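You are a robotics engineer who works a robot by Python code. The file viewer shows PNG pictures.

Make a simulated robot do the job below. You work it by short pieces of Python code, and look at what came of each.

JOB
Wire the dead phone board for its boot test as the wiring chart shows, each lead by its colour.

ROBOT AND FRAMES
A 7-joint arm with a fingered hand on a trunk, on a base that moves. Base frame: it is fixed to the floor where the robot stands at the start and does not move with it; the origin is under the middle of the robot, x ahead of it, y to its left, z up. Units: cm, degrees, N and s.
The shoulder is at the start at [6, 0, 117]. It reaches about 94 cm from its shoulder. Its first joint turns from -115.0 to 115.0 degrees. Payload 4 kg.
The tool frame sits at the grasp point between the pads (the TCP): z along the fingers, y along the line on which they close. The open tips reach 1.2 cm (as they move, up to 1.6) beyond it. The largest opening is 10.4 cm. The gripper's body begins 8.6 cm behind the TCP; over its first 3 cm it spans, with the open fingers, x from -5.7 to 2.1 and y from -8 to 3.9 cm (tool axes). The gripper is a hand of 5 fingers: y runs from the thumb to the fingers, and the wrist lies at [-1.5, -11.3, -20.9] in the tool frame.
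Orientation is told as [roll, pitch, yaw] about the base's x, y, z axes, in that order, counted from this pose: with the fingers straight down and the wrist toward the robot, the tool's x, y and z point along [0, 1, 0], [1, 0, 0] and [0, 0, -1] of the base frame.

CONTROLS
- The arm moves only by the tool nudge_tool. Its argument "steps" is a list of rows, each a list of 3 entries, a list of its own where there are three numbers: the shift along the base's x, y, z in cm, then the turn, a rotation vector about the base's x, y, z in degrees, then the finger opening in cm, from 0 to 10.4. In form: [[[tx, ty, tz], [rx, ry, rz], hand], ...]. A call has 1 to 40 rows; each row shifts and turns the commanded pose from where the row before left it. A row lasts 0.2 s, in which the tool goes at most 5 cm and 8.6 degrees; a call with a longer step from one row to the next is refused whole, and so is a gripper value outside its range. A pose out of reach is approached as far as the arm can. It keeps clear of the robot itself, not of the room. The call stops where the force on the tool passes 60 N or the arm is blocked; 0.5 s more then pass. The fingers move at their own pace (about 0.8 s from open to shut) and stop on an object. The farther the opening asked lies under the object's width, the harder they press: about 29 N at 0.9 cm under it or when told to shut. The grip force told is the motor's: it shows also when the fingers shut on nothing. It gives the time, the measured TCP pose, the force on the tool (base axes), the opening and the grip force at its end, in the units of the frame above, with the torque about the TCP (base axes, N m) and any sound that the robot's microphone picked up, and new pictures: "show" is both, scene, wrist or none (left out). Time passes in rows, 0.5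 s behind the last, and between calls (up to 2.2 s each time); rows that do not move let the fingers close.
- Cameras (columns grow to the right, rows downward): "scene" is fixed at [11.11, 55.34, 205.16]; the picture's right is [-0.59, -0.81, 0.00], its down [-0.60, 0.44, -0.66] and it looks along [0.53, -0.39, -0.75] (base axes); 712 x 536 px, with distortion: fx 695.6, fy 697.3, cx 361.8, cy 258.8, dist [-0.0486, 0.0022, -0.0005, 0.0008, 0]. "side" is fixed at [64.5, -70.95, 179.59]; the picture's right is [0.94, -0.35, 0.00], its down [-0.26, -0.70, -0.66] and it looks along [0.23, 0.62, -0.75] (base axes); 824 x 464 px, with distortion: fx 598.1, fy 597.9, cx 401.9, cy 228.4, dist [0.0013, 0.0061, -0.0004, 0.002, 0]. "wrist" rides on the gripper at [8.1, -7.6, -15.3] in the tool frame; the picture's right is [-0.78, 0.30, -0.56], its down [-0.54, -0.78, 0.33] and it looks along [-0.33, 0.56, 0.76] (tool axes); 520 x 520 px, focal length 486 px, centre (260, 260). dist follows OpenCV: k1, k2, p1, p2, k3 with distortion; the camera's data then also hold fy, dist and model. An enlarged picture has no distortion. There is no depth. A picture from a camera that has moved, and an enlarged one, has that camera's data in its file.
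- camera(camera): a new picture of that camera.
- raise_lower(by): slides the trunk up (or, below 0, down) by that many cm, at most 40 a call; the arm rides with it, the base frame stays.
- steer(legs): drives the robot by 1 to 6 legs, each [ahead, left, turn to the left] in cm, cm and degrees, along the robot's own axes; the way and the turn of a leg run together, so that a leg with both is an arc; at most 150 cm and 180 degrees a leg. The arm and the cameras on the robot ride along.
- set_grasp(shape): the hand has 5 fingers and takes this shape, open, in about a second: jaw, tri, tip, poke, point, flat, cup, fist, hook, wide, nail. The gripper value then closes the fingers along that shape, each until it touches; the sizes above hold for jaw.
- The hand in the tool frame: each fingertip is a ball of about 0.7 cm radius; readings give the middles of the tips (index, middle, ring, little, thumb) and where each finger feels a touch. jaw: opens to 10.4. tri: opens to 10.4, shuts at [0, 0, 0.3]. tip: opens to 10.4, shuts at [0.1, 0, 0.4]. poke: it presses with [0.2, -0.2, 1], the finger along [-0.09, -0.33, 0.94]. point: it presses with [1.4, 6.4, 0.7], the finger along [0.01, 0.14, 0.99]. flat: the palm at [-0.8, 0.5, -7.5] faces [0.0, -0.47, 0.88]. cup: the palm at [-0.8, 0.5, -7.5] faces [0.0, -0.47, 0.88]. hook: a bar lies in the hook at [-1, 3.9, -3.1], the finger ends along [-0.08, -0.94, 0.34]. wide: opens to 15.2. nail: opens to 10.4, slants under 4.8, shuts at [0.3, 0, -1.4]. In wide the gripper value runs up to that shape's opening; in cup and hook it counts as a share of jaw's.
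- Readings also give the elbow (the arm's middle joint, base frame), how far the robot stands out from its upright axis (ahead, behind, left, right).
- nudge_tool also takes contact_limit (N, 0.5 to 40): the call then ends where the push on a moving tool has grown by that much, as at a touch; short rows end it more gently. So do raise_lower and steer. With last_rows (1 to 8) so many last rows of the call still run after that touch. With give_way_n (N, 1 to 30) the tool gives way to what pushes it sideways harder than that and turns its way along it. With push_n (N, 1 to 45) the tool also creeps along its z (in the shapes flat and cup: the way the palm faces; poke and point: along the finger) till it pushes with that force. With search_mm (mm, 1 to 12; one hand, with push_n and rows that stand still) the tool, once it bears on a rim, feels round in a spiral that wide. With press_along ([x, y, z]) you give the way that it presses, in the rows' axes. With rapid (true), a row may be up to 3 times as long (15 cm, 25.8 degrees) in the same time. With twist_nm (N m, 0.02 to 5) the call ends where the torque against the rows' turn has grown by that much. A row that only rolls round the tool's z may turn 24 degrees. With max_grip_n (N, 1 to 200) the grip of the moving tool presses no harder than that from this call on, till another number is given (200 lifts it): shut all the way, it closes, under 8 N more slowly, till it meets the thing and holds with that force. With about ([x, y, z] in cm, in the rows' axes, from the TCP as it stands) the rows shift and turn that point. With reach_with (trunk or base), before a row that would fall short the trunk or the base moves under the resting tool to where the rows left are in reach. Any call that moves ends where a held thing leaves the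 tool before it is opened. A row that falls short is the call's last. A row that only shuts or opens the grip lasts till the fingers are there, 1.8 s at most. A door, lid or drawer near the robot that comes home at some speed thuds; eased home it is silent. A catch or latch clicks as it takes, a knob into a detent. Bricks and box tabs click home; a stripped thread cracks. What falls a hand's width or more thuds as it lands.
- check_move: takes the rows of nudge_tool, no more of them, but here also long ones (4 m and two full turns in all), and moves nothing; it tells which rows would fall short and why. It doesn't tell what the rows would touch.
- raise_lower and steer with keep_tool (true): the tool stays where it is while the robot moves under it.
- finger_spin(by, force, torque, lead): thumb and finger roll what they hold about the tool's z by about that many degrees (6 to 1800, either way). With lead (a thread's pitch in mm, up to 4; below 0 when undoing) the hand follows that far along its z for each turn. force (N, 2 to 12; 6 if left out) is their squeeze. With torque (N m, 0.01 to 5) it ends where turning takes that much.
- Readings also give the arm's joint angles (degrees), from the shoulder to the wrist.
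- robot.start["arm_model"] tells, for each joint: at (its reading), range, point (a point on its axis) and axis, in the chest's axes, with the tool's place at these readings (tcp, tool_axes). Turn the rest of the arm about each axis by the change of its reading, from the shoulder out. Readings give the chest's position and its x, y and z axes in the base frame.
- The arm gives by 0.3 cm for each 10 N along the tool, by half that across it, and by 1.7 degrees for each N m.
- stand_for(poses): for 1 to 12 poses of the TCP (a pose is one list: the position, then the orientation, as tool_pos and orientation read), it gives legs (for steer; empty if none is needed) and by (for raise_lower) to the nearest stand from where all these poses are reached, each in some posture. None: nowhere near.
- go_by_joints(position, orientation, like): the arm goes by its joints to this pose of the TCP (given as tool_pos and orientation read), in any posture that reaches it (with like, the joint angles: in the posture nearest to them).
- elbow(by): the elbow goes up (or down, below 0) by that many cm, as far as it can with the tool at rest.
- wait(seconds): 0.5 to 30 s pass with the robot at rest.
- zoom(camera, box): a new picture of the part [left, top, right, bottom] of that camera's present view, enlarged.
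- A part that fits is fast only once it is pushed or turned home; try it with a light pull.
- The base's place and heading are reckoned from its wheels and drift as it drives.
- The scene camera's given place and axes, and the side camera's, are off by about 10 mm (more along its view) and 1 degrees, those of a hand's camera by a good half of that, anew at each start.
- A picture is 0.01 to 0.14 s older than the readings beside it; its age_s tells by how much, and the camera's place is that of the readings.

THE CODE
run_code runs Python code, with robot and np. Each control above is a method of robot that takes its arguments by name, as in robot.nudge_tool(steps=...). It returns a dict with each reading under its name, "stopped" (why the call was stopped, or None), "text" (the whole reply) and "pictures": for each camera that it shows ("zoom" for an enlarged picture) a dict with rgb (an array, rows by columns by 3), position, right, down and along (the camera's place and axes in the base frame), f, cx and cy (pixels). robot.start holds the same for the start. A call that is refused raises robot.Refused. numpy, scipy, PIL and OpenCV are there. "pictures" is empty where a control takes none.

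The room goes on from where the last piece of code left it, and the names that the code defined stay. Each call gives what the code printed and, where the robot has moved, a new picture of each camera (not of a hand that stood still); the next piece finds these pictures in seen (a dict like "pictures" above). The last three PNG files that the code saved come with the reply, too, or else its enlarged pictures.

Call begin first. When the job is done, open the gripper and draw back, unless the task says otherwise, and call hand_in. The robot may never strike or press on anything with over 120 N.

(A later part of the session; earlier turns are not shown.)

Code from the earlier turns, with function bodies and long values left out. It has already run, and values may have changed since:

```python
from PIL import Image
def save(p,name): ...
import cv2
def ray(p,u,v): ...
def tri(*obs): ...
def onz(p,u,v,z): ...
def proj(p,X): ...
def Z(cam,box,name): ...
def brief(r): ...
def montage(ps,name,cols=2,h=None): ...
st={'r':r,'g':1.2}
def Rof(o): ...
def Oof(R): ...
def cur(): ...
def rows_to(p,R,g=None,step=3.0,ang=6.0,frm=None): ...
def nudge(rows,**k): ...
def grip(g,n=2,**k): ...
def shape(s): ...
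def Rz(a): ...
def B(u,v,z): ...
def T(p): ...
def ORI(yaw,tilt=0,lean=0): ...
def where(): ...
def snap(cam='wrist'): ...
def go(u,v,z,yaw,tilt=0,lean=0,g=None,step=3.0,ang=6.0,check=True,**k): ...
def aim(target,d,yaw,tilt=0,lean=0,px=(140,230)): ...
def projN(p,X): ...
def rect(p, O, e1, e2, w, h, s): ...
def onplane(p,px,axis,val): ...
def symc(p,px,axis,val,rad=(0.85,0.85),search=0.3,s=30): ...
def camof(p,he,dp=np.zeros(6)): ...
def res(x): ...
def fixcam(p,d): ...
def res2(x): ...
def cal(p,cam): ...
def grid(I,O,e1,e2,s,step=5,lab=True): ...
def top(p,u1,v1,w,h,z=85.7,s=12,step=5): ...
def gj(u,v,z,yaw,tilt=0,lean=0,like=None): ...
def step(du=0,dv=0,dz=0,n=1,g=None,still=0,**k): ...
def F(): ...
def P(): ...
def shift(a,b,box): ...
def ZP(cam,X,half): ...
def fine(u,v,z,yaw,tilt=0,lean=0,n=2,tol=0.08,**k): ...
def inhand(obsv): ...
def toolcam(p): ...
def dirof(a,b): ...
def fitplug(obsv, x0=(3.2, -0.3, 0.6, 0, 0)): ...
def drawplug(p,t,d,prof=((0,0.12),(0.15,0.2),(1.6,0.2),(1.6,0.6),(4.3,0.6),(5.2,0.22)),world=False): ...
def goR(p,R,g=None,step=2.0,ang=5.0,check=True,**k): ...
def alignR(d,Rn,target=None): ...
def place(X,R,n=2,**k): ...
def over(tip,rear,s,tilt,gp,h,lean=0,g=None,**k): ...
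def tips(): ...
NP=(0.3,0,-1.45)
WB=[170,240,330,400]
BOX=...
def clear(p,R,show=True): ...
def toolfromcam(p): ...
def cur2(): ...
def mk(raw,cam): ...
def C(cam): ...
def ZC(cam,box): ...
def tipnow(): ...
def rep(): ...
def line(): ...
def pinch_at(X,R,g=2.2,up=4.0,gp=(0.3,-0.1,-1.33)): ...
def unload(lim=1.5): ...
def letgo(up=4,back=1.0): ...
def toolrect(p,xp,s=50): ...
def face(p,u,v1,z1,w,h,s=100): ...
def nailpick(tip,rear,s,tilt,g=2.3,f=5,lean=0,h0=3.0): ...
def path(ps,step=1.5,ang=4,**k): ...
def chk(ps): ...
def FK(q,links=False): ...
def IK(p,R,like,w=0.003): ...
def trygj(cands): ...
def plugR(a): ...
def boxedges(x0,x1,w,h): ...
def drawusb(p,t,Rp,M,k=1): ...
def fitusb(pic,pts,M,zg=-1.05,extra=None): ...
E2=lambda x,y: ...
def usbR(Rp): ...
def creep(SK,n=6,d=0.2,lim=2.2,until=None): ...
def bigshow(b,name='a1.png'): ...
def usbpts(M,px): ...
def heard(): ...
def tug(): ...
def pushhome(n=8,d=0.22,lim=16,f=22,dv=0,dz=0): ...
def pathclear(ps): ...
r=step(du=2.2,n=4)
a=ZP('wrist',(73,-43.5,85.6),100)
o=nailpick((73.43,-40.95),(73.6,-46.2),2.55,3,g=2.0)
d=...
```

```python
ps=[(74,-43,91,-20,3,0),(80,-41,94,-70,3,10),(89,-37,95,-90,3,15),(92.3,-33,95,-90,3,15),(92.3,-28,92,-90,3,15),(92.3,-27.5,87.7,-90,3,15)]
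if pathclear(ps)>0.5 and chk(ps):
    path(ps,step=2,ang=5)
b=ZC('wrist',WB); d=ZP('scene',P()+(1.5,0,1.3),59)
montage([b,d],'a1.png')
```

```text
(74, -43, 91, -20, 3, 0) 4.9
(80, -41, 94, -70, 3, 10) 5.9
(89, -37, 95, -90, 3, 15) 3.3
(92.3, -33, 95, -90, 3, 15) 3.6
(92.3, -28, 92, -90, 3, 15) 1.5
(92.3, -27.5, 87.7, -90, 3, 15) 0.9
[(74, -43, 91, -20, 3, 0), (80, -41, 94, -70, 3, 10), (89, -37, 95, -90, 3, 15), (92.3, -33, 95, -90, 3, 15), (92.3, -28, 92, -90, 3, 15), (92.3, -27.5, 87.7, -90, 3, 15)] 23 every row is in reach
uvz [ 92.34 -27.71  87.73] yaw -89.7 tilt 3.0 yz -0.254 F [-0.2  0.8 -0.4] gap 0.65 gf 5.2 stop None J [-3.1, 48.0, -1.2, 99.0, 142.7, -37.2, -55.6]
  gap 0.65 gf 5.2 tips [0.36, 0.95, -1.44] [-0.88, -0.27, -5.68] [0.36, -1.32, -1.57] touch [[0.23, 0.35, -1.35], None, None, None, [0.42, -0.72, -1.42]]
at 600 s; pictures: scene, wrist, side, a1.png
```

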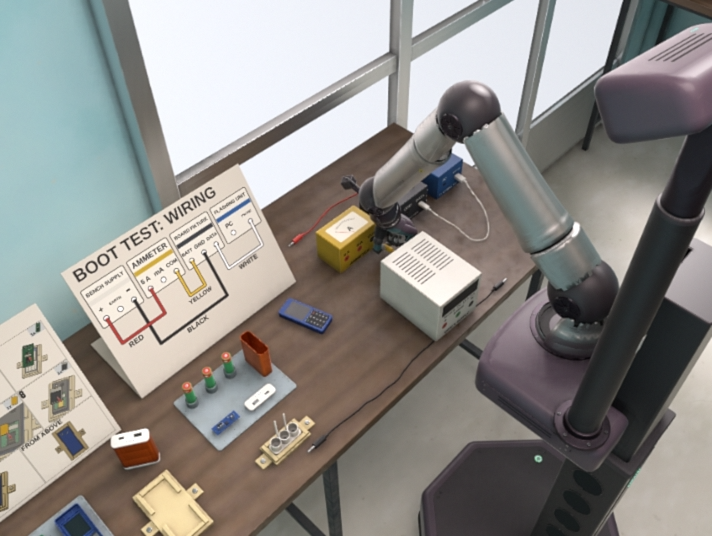

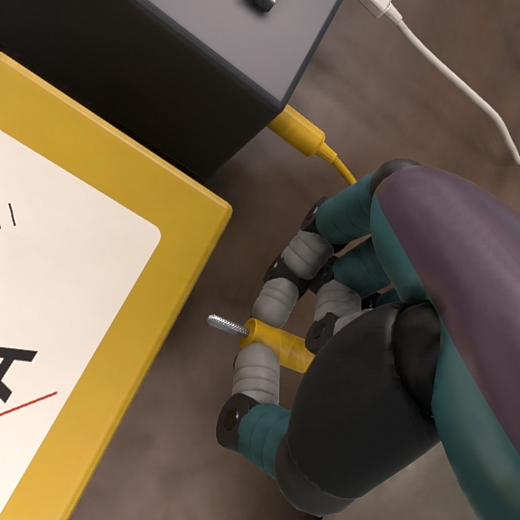

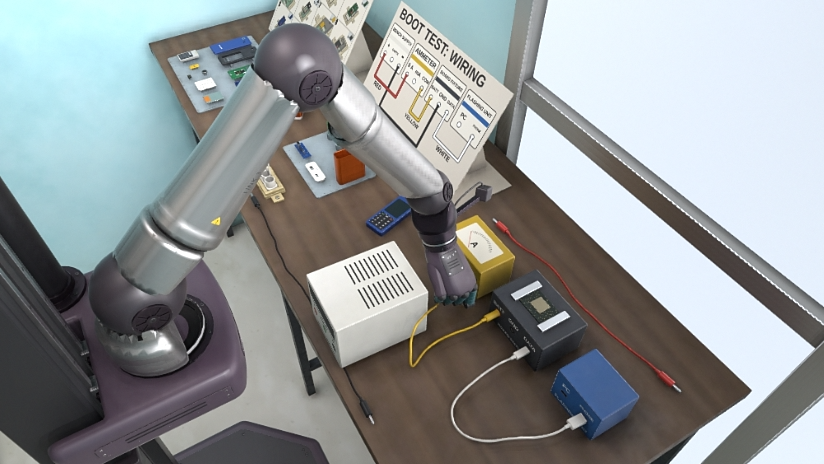

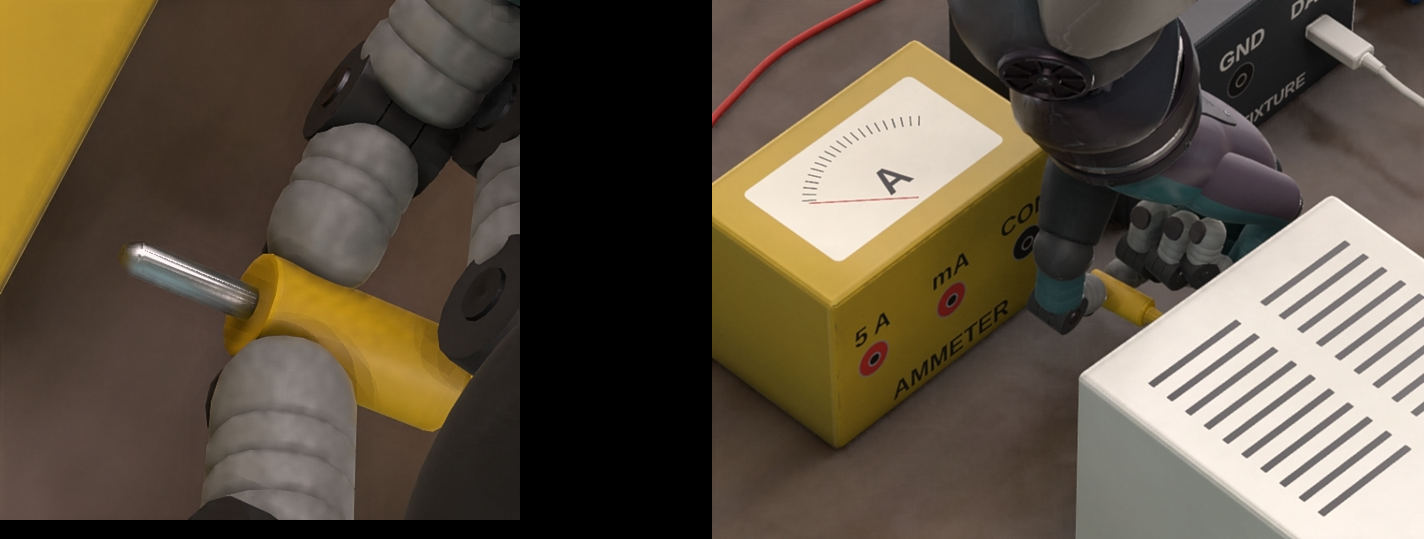

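```python
print(NP, BOX)
where()
save(b,'b.png'); save(d,'d.png')
```

```text
(0.3, 0, -1.45) {'sup': [(67.7, 85.1), (-31.1, -17.6), (85, 97.6)], 'amm': [(96.4, 104.4), (-29.8, -17.4), (85, 93.2)], 'fix': [(96.4, 106), (-47.6, -33.7), (85, 93.6)], 'fla': [(96.4, 103.9), (-61.5, -51.6), (85, 92.7)], 'table': [(65, 125.5), (-68, 110), (80, 85.05)], 'phone': [(87, 99.5), (-7.5, 1.5), (85, 86.8)], 'tube': [(87, 97), (10, 18), (85, 95)], 'jig': [(71, 77), (13, 27), (85, 91)]}
uvz [ 92.34 -27.71  87.73] yaw -89.7 tilt 3.0 yz -0.254 F [-0.2  0.8 -0.4] gap 0.65 gf 5.2 stop None J [-3.1, 48.0, -1.2, 99.0, 142.7, -37.2, -55.6]
at 600 s; pictures: b.png, d.png
```

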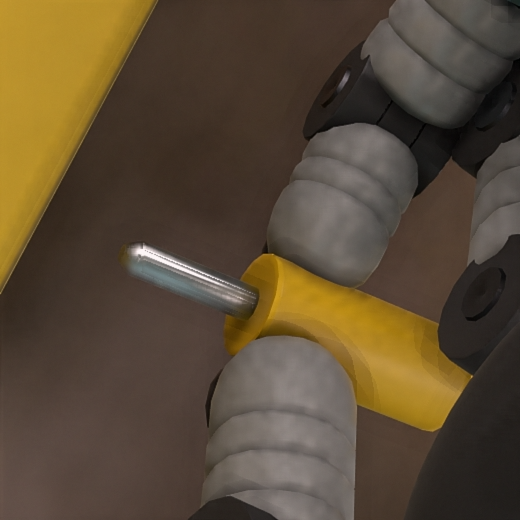

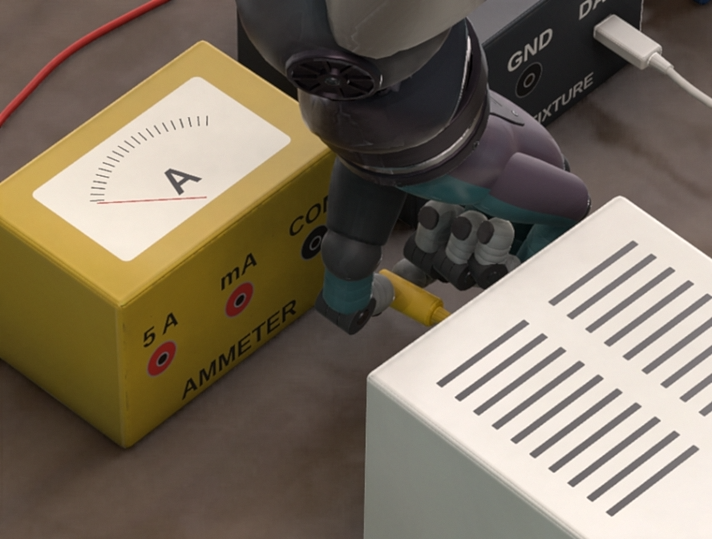

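```python
pt,pd=fitplug([(b,True,[(0,(124,257)),(1.6,(251,305)),(4.3,(452,403))]),(d,False,[(4.4,(437,311))])],x0=(2.5,-0.3,-1.2,0,0))
print(pt-pd*(pt[0]-0.3)/pd[0])
e=ZP('side',(94.5,-27.7,88.7),60)
montage([drawplug(b,pt,pd),drawplug(d,pt,pd),drawplug(e,pt,pd)],'m.png',2)
print(tipnow()); tips()
```

```text
tip [ 2.43 -0.46 -1.09] dir [ 0.992 -0.079  0.093] ang [-4.6  5.4] off [-0.01  0.01  0.08 -0.08] res 2.5
[ 0.3        -0.2924963  -1.29180293]
(array([ 94.66, -27.57,  89.1 ]), array([ 0.995,  0.093, -0.019]))
  gap 0.65 gf 5.2 tips [0.36, 0.95, -1.44] [-0.88, -0.27, -5.68] [0.36, -1.32, -1.57] touch [[0.23, 0.35, -1.35], None, None, None, [0.42, -0.72, -1.42]]
at 600 s; pictures: m.png
```

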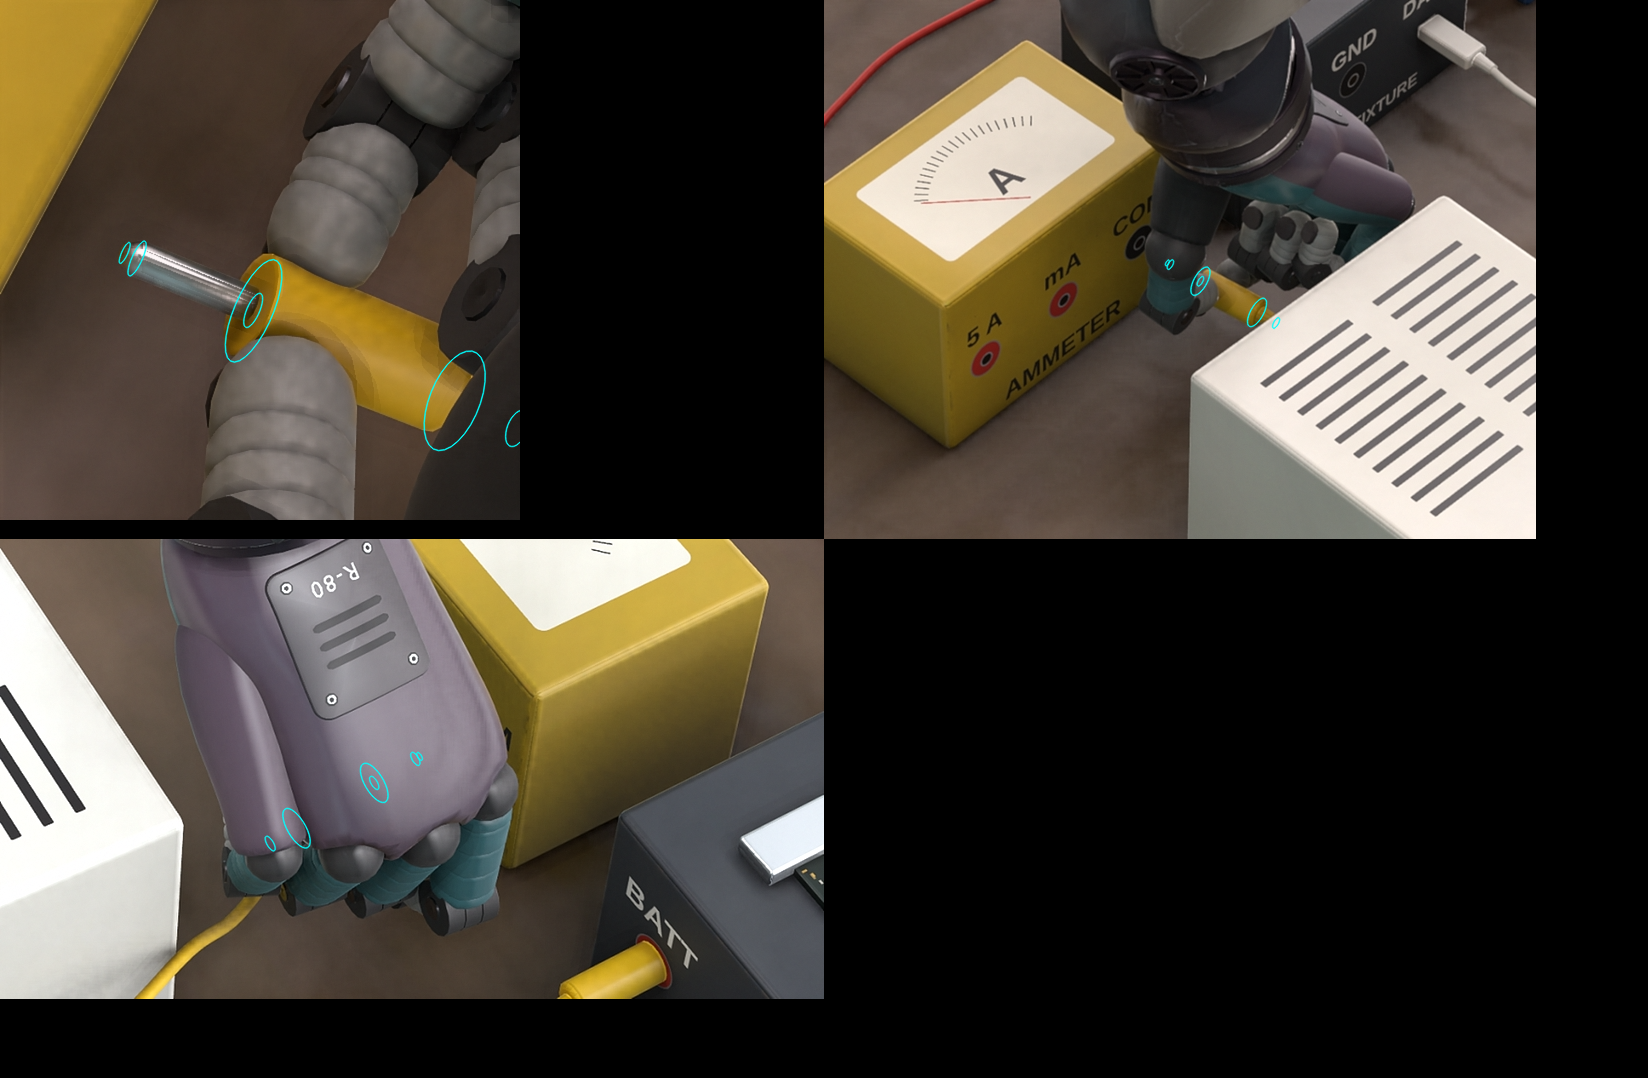

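```python
SK=np.array([96.42,-27.83,88.77])
R=alignR(pd,ORI(-90,3,15))
print(clear(B(*(SK+[0.5,0,0]))-R@pt,R))
place(SK+[-0.45,0,0],R,contact_limit=4); where()
a=ZC('wrist',WB); d=ZP('scene',SK,35); w=C('wrist')
def mark(p,X,col=(255,0,255)):
    I=np.asarray(p['rgb'] if isinstance(p,dict) else p).astype(np.uint8).copy(); return I
I=drawplug(a,pt,pd)
q=projN(a,B(*SK))[0]; cv2.drawMarker(I,(int(q[0]),int(q[1])),(255,0,255),cv2.MARKER_CROSS,15,1)
montage([I,drawplug(d,pt,pd),w],'m.png',3)
```

```text
clear {'sup': (2.8, 16), 'amm': (0.5, 7), 'fix': (1.1, 11), 'table': (2.5, 10)}
0.5
tip [ 96.13 -27.87  88.73] [ 1.     0.007 -0.001] F [ 0.8  0.4 -0.6] gf 5.4
uvz [ 93.71 -27.75  87.27] yaw -94.4 tilt 3.9 yz -0.262 F [ 0.8  0.4 -0.6] gap 0.65 gf 5.4 stop None J [-1.7, 49.9, 0.6, 95.6, 143.3, -39.6, -51.8]
at 605 s; pictures: scene, wrist, side
```

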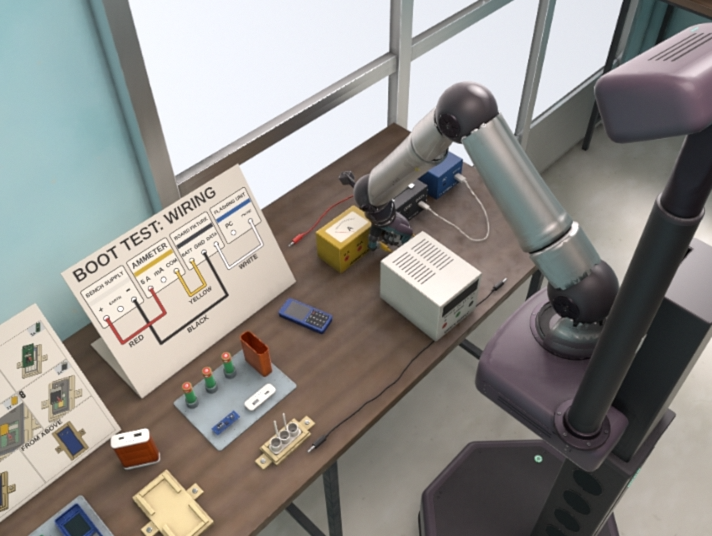

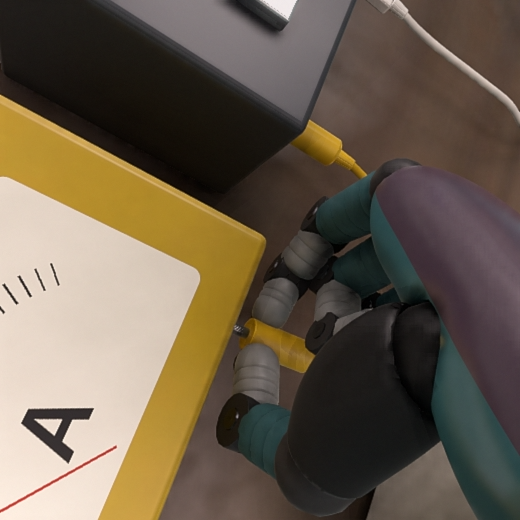

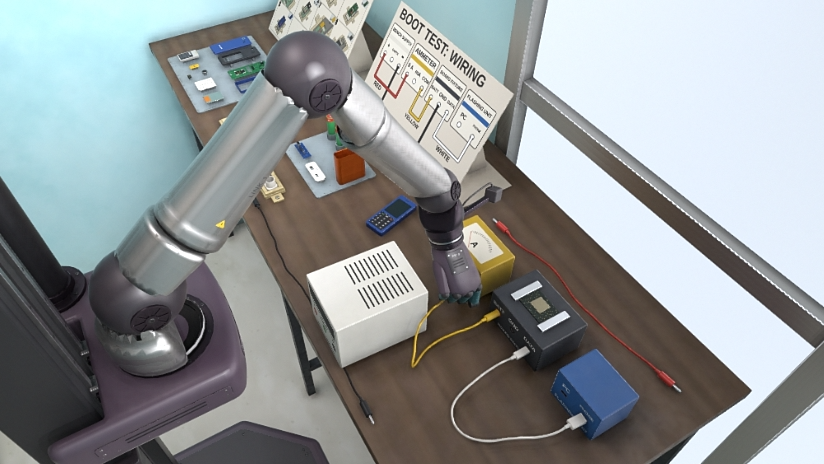

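```python
creep(SK,n=7,d=0.16,lim=2.5,until=97.2); tips(); line()
a=ZC('wrist',WB); d=ZP('scene',SK,35)
montage([drawplug(a,pt,pd),drawplug(d,pt,pd)],'m2.png',2)
```

```text
tip [ 96.18 -27.74  88.71] F [ 0.1 -0.2 -0.1] gf 4.8 gap 0.65 []
tip [ 96.33 -27.83  88.72] F [ 1.2 -0.3 -0.2] gf 5.1 gap 0.65 []
tip [ 96.47 -27.79  88.8 ] F [ 0.2  0.9 -0.8] gf 5.2 gap 0.65 []
tip [ 96.64 -27.87  88.82] F [ 0.4  0.2 -0.2] gf 5.1 gap 0.65 []
tip [ 96.81 -27.77  88.76] F [-0.1 -0.6  0.6] gf 5.4 gap 0.65 []
tip [ 96.91 -27.83  88.74] F [-1.6 -0.8 -0.7] gf 5.6 gap 0.65 []
tip [ 96.93 -27.88  88.69] F [-3.1  0.4  1.2] gf 5.1 gap 0.65 []
  gap 0.65 gf 5.1 tips [0.36, 0.95, -1.44] [-0.88, -0.27, -5.68] [0.36, -1.32, -1.57] touch [[0.35, 0.39, -1.33], None, None, None, [0.27, -0.7, -1.36]]
F tool [-3.  -0.5 -1.3] line through (tool) [ 0.2  0.5 -0.7]
at 610 s; pictures: scene, wrist, side, m2.png
```

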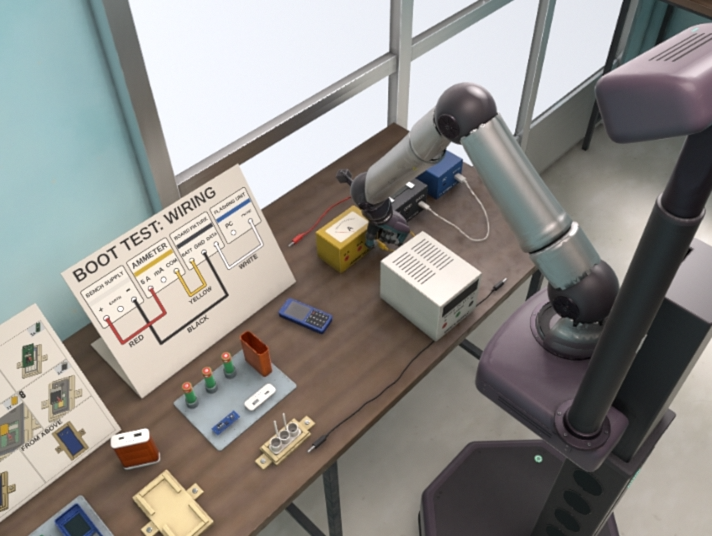

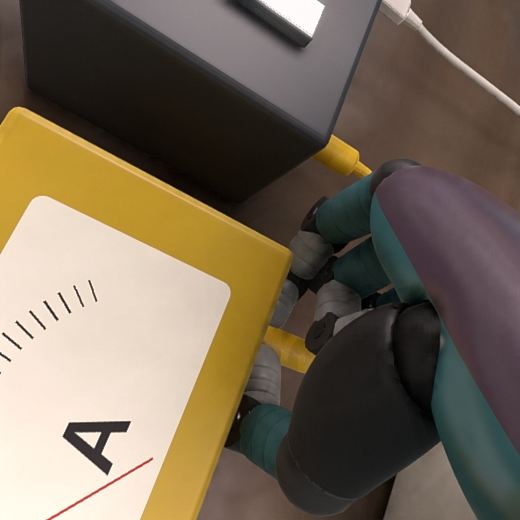

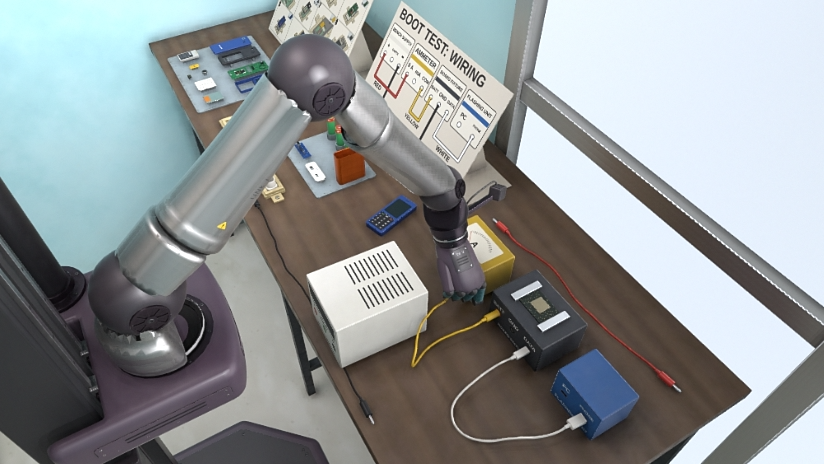

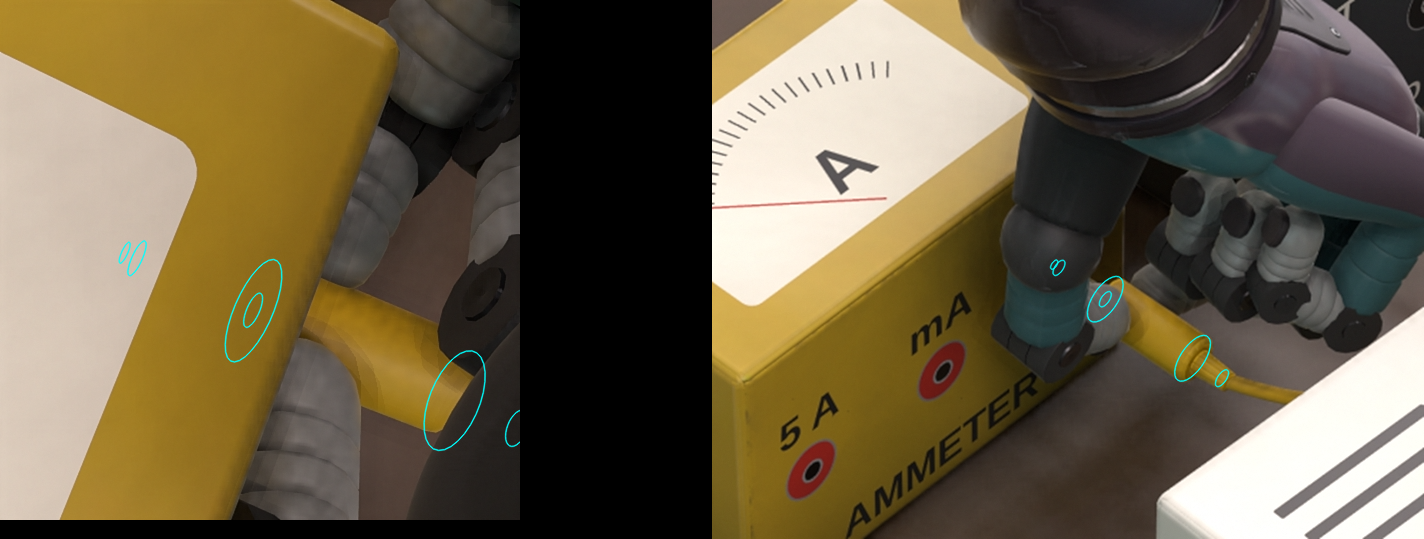

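```python
step(du=0.1,max_grip_n=10,still=1); rep()
for i in range(4):
    step(du=0.17,still=2); rep(); line()
    if F()[0]<-6.5 or tipnow()[0][0]>97.4: break
tips(); print(st['r'].get('touch'))
a=ZC('wrist',WB); d=ZP('scene',SK,35)
montage([drawplug(a,pt,pd),drawplug(d,pt,pd)],'m2.png',2)
```

```text
tip [ 97.07 -27.82  88.74] F [-4.6 -0.4  0.2] gf 9.8 gap 0.64 []
tip [ 97.11 -27.87  88.76] F [-5.8  0.1  0.2] gf 9.8 gap 0.58 []
F tool [-6.   0.1 -1.4] line through (tool) [ 0.4 -0.1 -1.9]
tip [ 97.34 -27.86  88.8 ] F [-8.7  0.6  1.7] gf 10.1 gap 0.58 []
F tool [-7.9 -0.8 -2.3] line through (tool) [ 0.4 -0.1 -1.4]
  gap 0.58 gf 10.1 tips [0.36, 0.95, -1.44] [-0.91, -0.28, -5.86] [0.1, -1.18, -1.66] touch [[0.25, 0.48, -1.27], None, None, None, [0.17, -0.66, -1.4]]
[[0.25, 0.48, -1.27], None, None, None, [0.17, -0.66, -1.4]]
at 612 s; pictures: scene, wrist, side, m2.png
```

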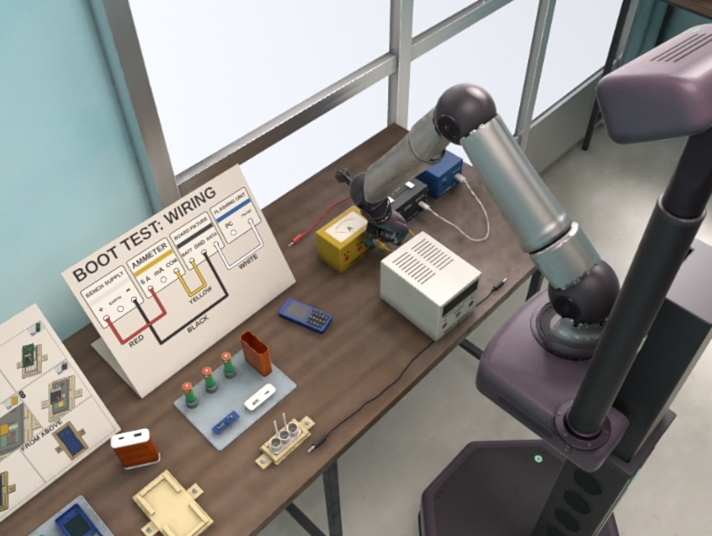

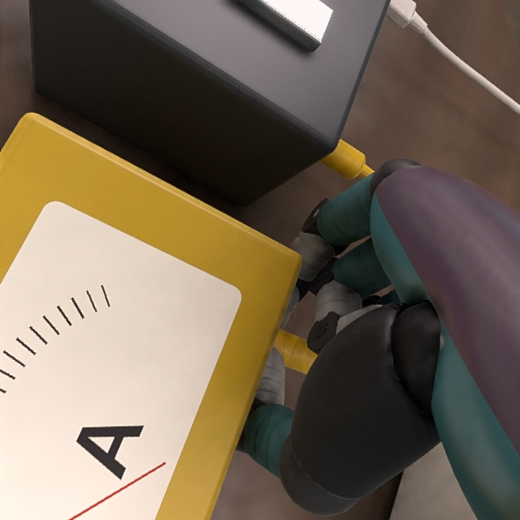

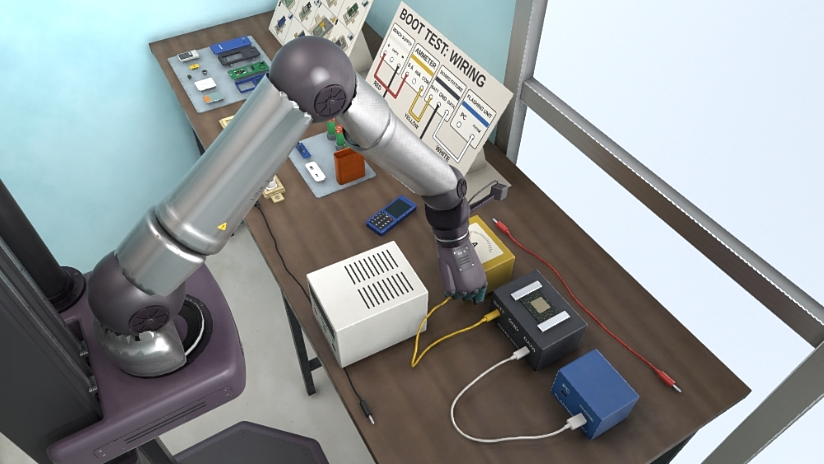

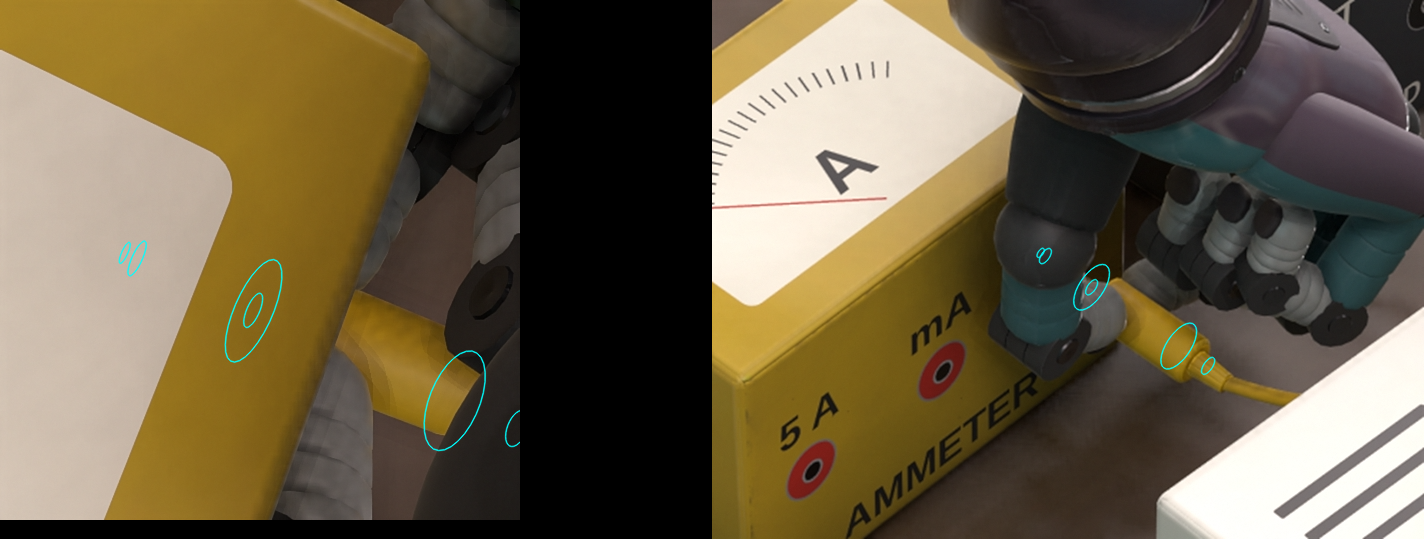

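```python
step(du=-0.22,still=2); rep()
grip(1.7,max_grip_n=5); tips(); print(F())
step(du=-1.75,n=3,still=1); tips(); where()
a=ZC('wrist',WB); d=ZP('scene',SK,35)
ax=B(1,0,0)
montage([drawplug(a,B(*(SK+[0.5,0,0])),ax,world=True),drawplug(d,B(*(SK+[0.5,0,0])),ax,world=True)],'m2.png',2)
```

```text
tip [ 97.32 -27.87  88.79] F [-5.5  0.6  2.7] gf 9.7 gap 0.57 []
  gap 1.71 gf 0.0 tips [0.26, 1.56, -1.38] [-0.93, -0.28, -4.78] [0.23, -1.73, -1.51] touch None
[-0.7  0.8  0.6]
  gap 1.76 gf 0.0 tips [0.26, 1.56, -1.38] [-0.86, -0.38, -4.84] [0.23, -1.73, -1.51] touch None
uvz [ 93.2  -27.8   87.19] yaw -94.5 tilt 4.3 yz -0.257 F [ 1.3  0.6 -0.1] gap 1.76 gf 0.0 stop None J [-2.0, 49.7, 0.4, 96.9, 142.0, -38.8, -50.1]
at 617 s; pictures: scene, wrist, side, m2.png
```

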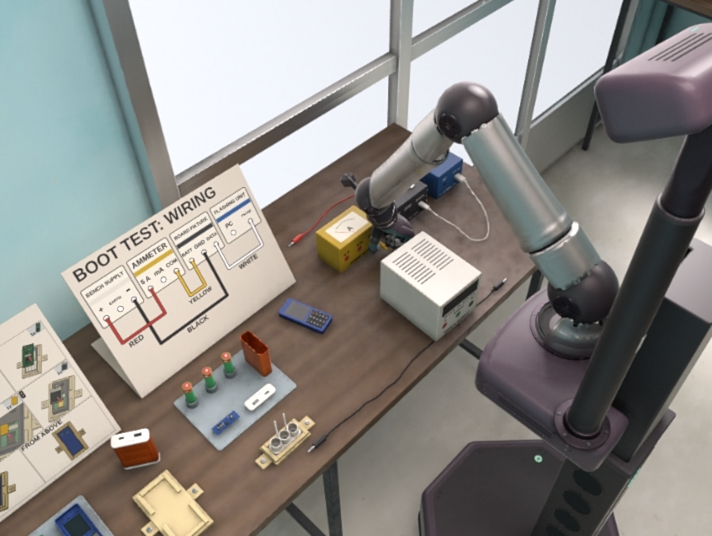

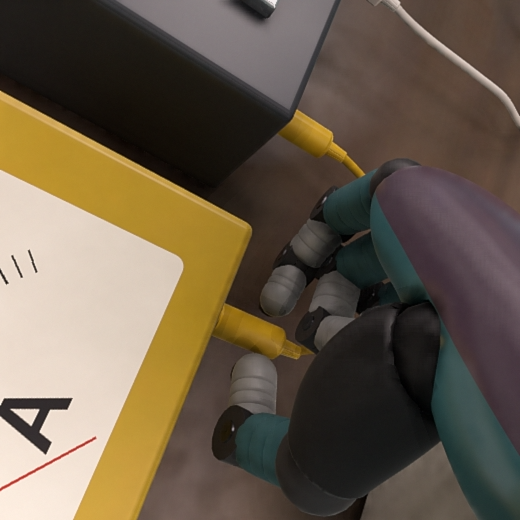

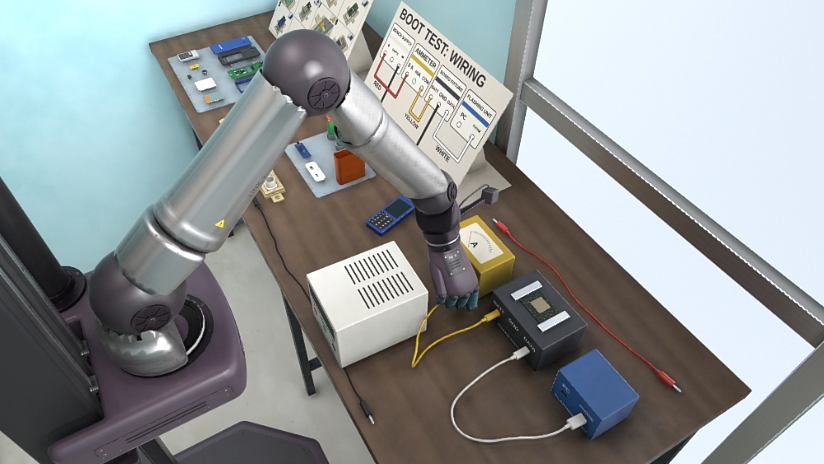

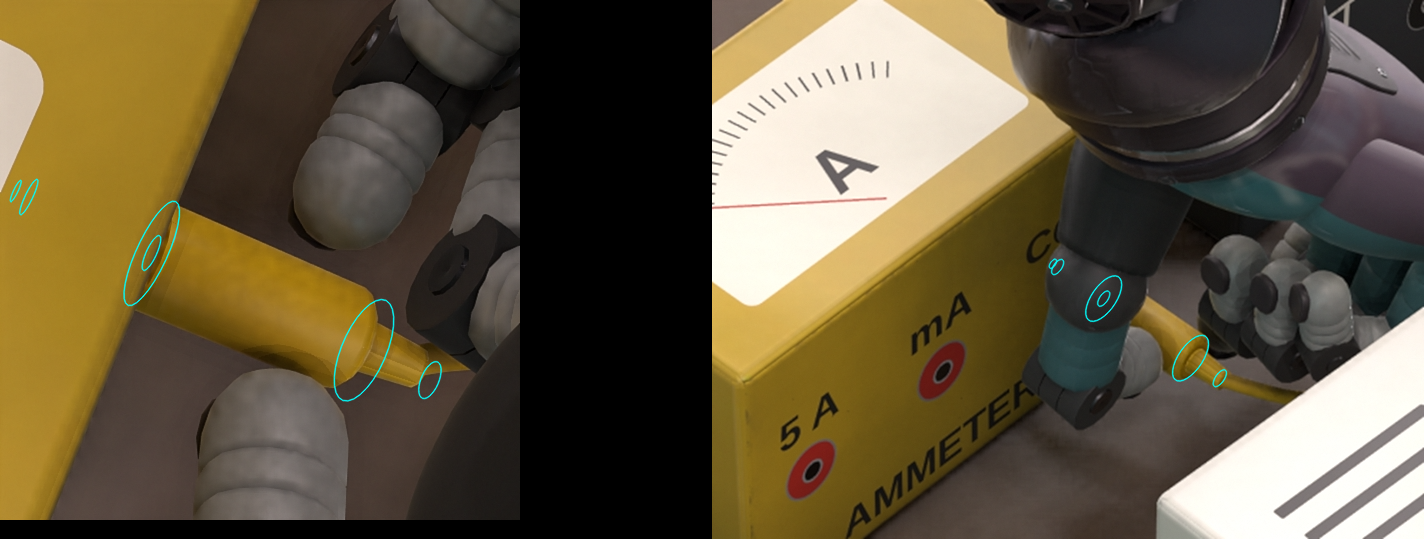

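```python
step(dv=0.08,du=-0.05)
grip(0,n=3,max_grip_n=5); tips()
p,R=cur2(); pt=R.T@(B(*(SK+[0.58,0,0]))-p); pd=R.T@B(1,0,0); print(pt,pd)
sn=pushhome(n=10,d=0.22,lim=19,f=24)
print('snap',sn, heard())
a=ZC('wrist',WB); d=ZP('scene',SK,35)
montage([drawplug(a,B(*(SK+[1.6,0,0])),ax,world=True),drawplug(d,B(*(SK+[1.6,0,0])),ax,world=True)],'m2.png',2)
```

```text
gap 0.74 gf 5.0 tips [0.3, 0.99, -1.21] [-0.82, -0.32, -5.68] [0.28, -1.31, -1.39] touch [[0.31, 0.48, -1.29], None, None, None, [0.28, -0.64, -1.38]]
[ 4.00753954 -0.56214491 -1.03482399] [ 0.99252279 -0.07473816  0.09650242]
tip [ 97.18 -27.81  88.65] F [-5.1 -0.2  0.3] gf 24.2 gap 0.61 []
tip [ 97.42 -27.75  88.75] F [-5.4 -0.6 -0.8] gf 23.9 gap 0.61 []
tip [ 97.56 -27.73  88.78] F [-6.9  0.6  0.9] gf 24.3 gap 0.61 []
tip [ 97.61 -27.78  88.75] F [-10.6   1.2   1.4] gf 23.4 gap 0.61 []
tip [ 97.75 -27.76  88.81] F [-13.9   1.5   2.1] gf 23.8 gap 0.61 []
tip [ 97.95 -27.79  88.75] F [-17.6   1.    3.6] gf 24.1 gap 0.62 []
tip [ 98.08 -27.71  88.77] F [-18.1   0.4   2.1] gf 25.0 gap 0.61 []
tip [ 98.24 -27.86  88.77] F [-20.8   0.2   3.8] gf 24.2 gap 0.61 []
  gap 0.61 gf 24.2 tips [0.38, 0.92, -1.37] [-0.96, -0.24, -5.83] [-0.25, -1.03, -1.69] touch [[0.35, 0.62, -1.37], None, None, None, [-0.11, -0.61, -1.54]]
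F tool [-20.3   0.4  -5.6] line through (tool) [ 0.4  0.4 -1.5]
snap False []
at 625 s; pictures: scene, wrist, side, m2.png
```

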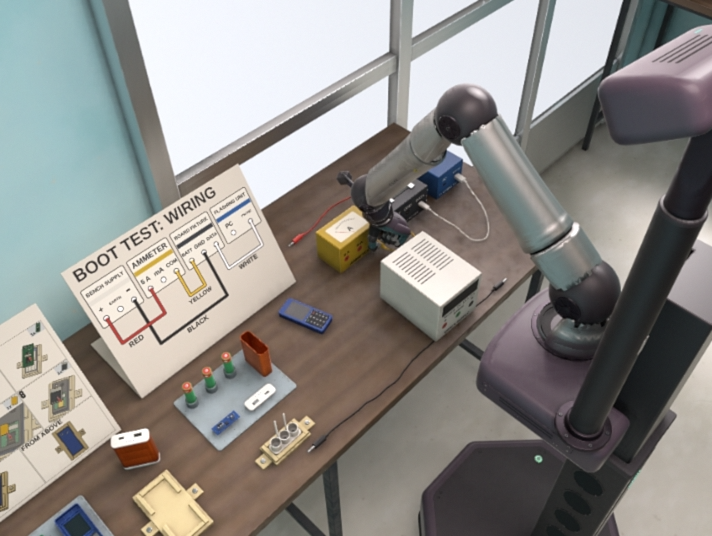

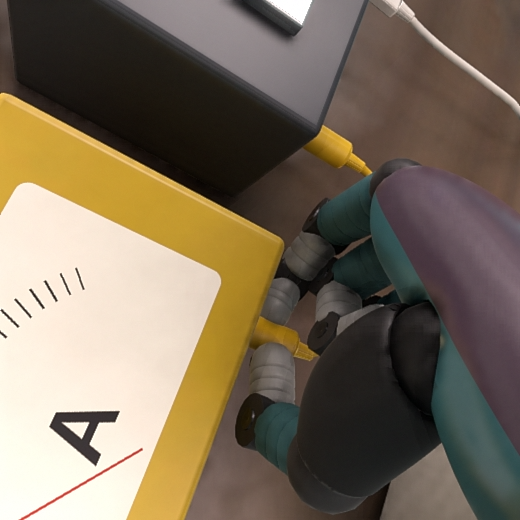

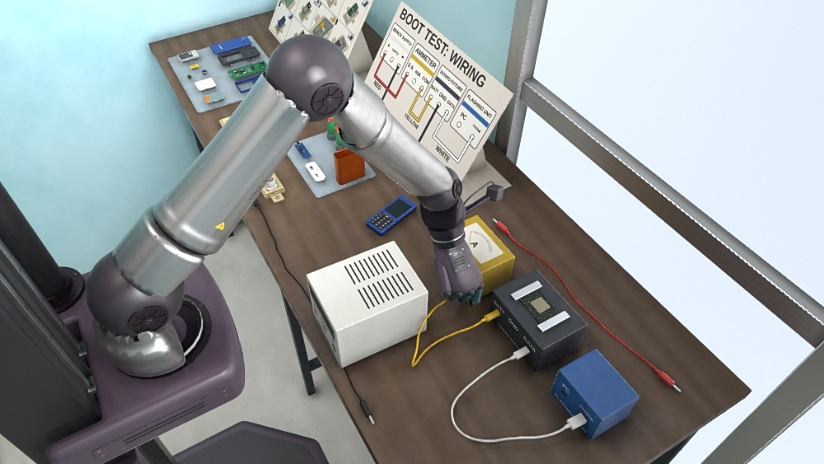

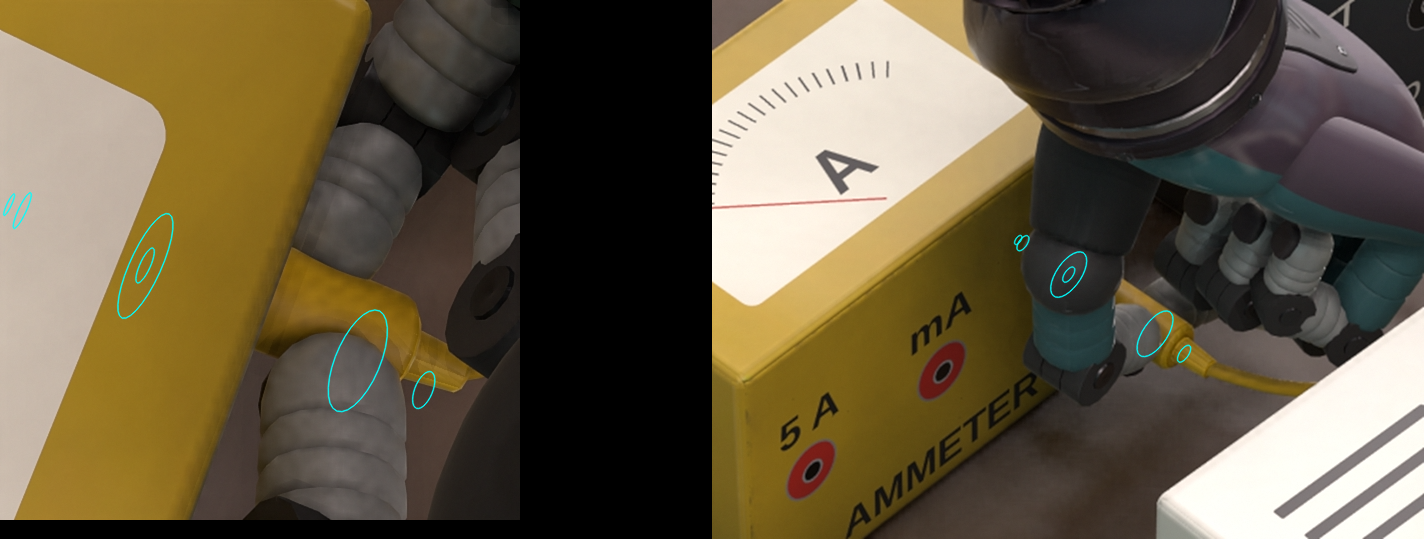

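```python
step(dv=0.2,dz=0.1,still=2); rep(); print(st['r']['torque'])
for i in range(3):
    if heard(): break
    step(du=0.2,still=1); rep()
    if F()[0]<-25: break
tips(); line()
a=ZC('wrist',WB); d=ZP('scene',SK,35)
montage([drawplug(a,B(*(SK+[1.6,0,0])),ax,world=True),drawplug(d,B(*(SK+[1.6,0,0])),ax,world=True)],'m2.png',2)
```

```text
tip [ 98.69 -27.65  88.77] F [-11.   -0.5   1.4] gf 23.9 gap 0.61 ['heard: snap']
[0.06, -0.15, -0.11]
  gap 0.61 gf 23.9 tips [0.38, 0.92, -1.37] [-0.96, -0.24, -5.83] [-0.15, -1.02, -1.56] touch [[0.27, 0.59, -1.4], None, None, None, [-0.16, -0.61, -1.5]]
F tool [-13.9   2.3  -3.5] line through (tool) [ 0.4  0.4 -1.2]
at 626 s; pictures: scene, wrist, side, m2.png
```

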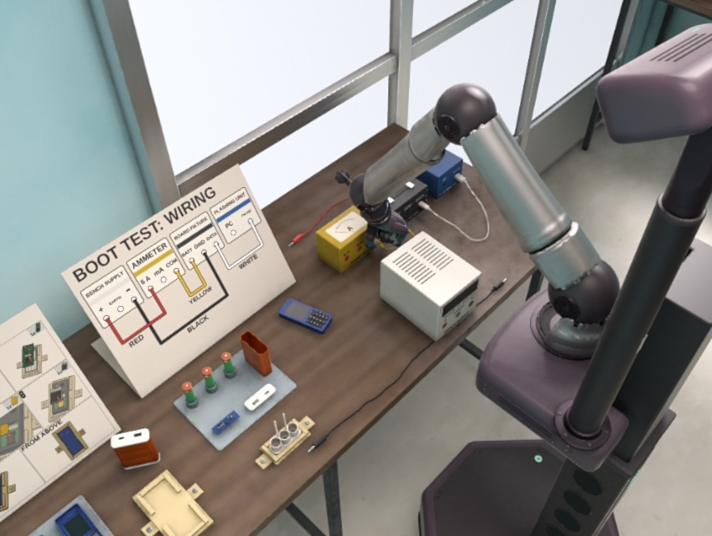

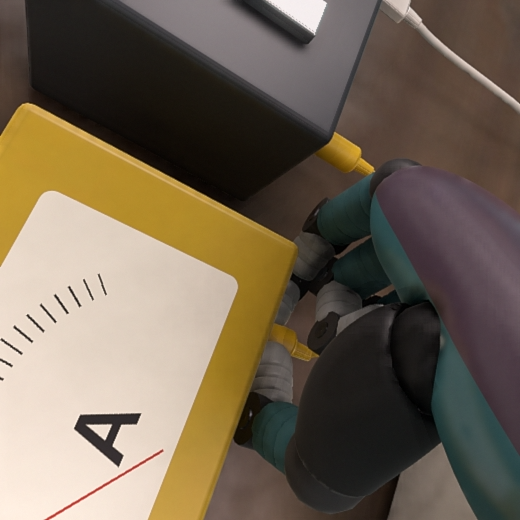

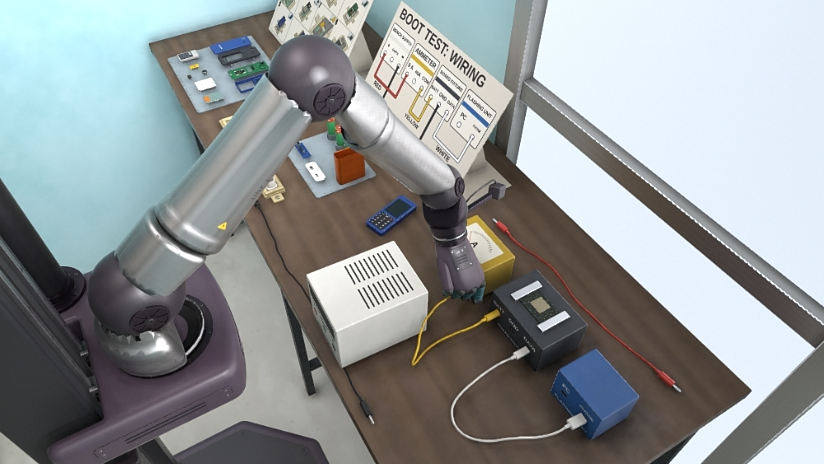

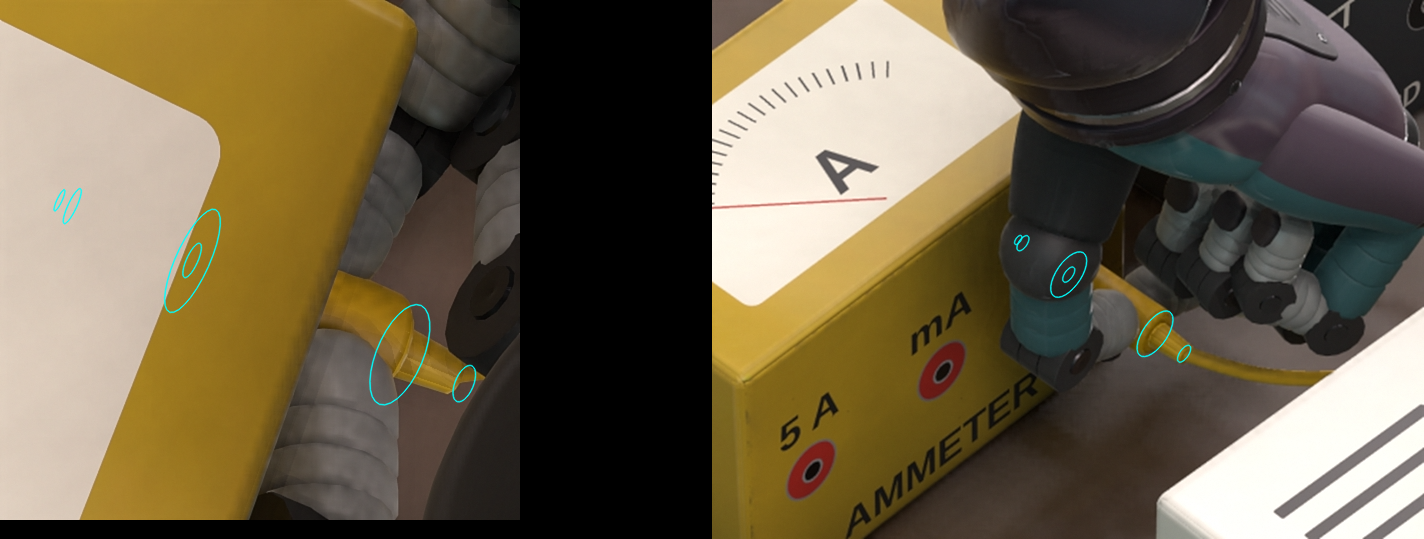

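```python
tug(); unload()
grip(2.0,max_grip_n=5); p,R=cur()
r=goR(p-R[:,2]*4+B(-0.7,0,0),R); where()
r=go(92.5,-27,103,-90,3,15); where()
d=ZP('scene',SK,35); e=ZP('side',SK+[-2,-3,0],60)
montage([drawplug(d,B(*(SK+[1.6,0,0])),ax,world=True),e],'m2.png',2)
```

```text
pull [ 3.7 -2.8  0.6] [ 94.66 -27.48  87.43]
unloaded [ 0.3 -0.8  0.5]
uvz [ 93.48 -28.59  91.41] yaw -94.6 tilt 4.2 yz -0.257 F [-0.4  0.6  0.6] gap 2.07 gf 0.2 stop None J [0.3, 44.5, 2.1, 97.0, 143.8, -43.2, -54.5]
uvz [ 92.5  -26.95 103.07] yaw -89.4 tilt 3.1 yz -0.259 F [-0.  -0.1  0.3] gap 2.07 gf 0.1 stop None J [2.6, 29.8, 7.4, 97.4, 148.3, -55.9, -66.5]
at 634 s; pictures: scene, wrist, side, m2.png
```

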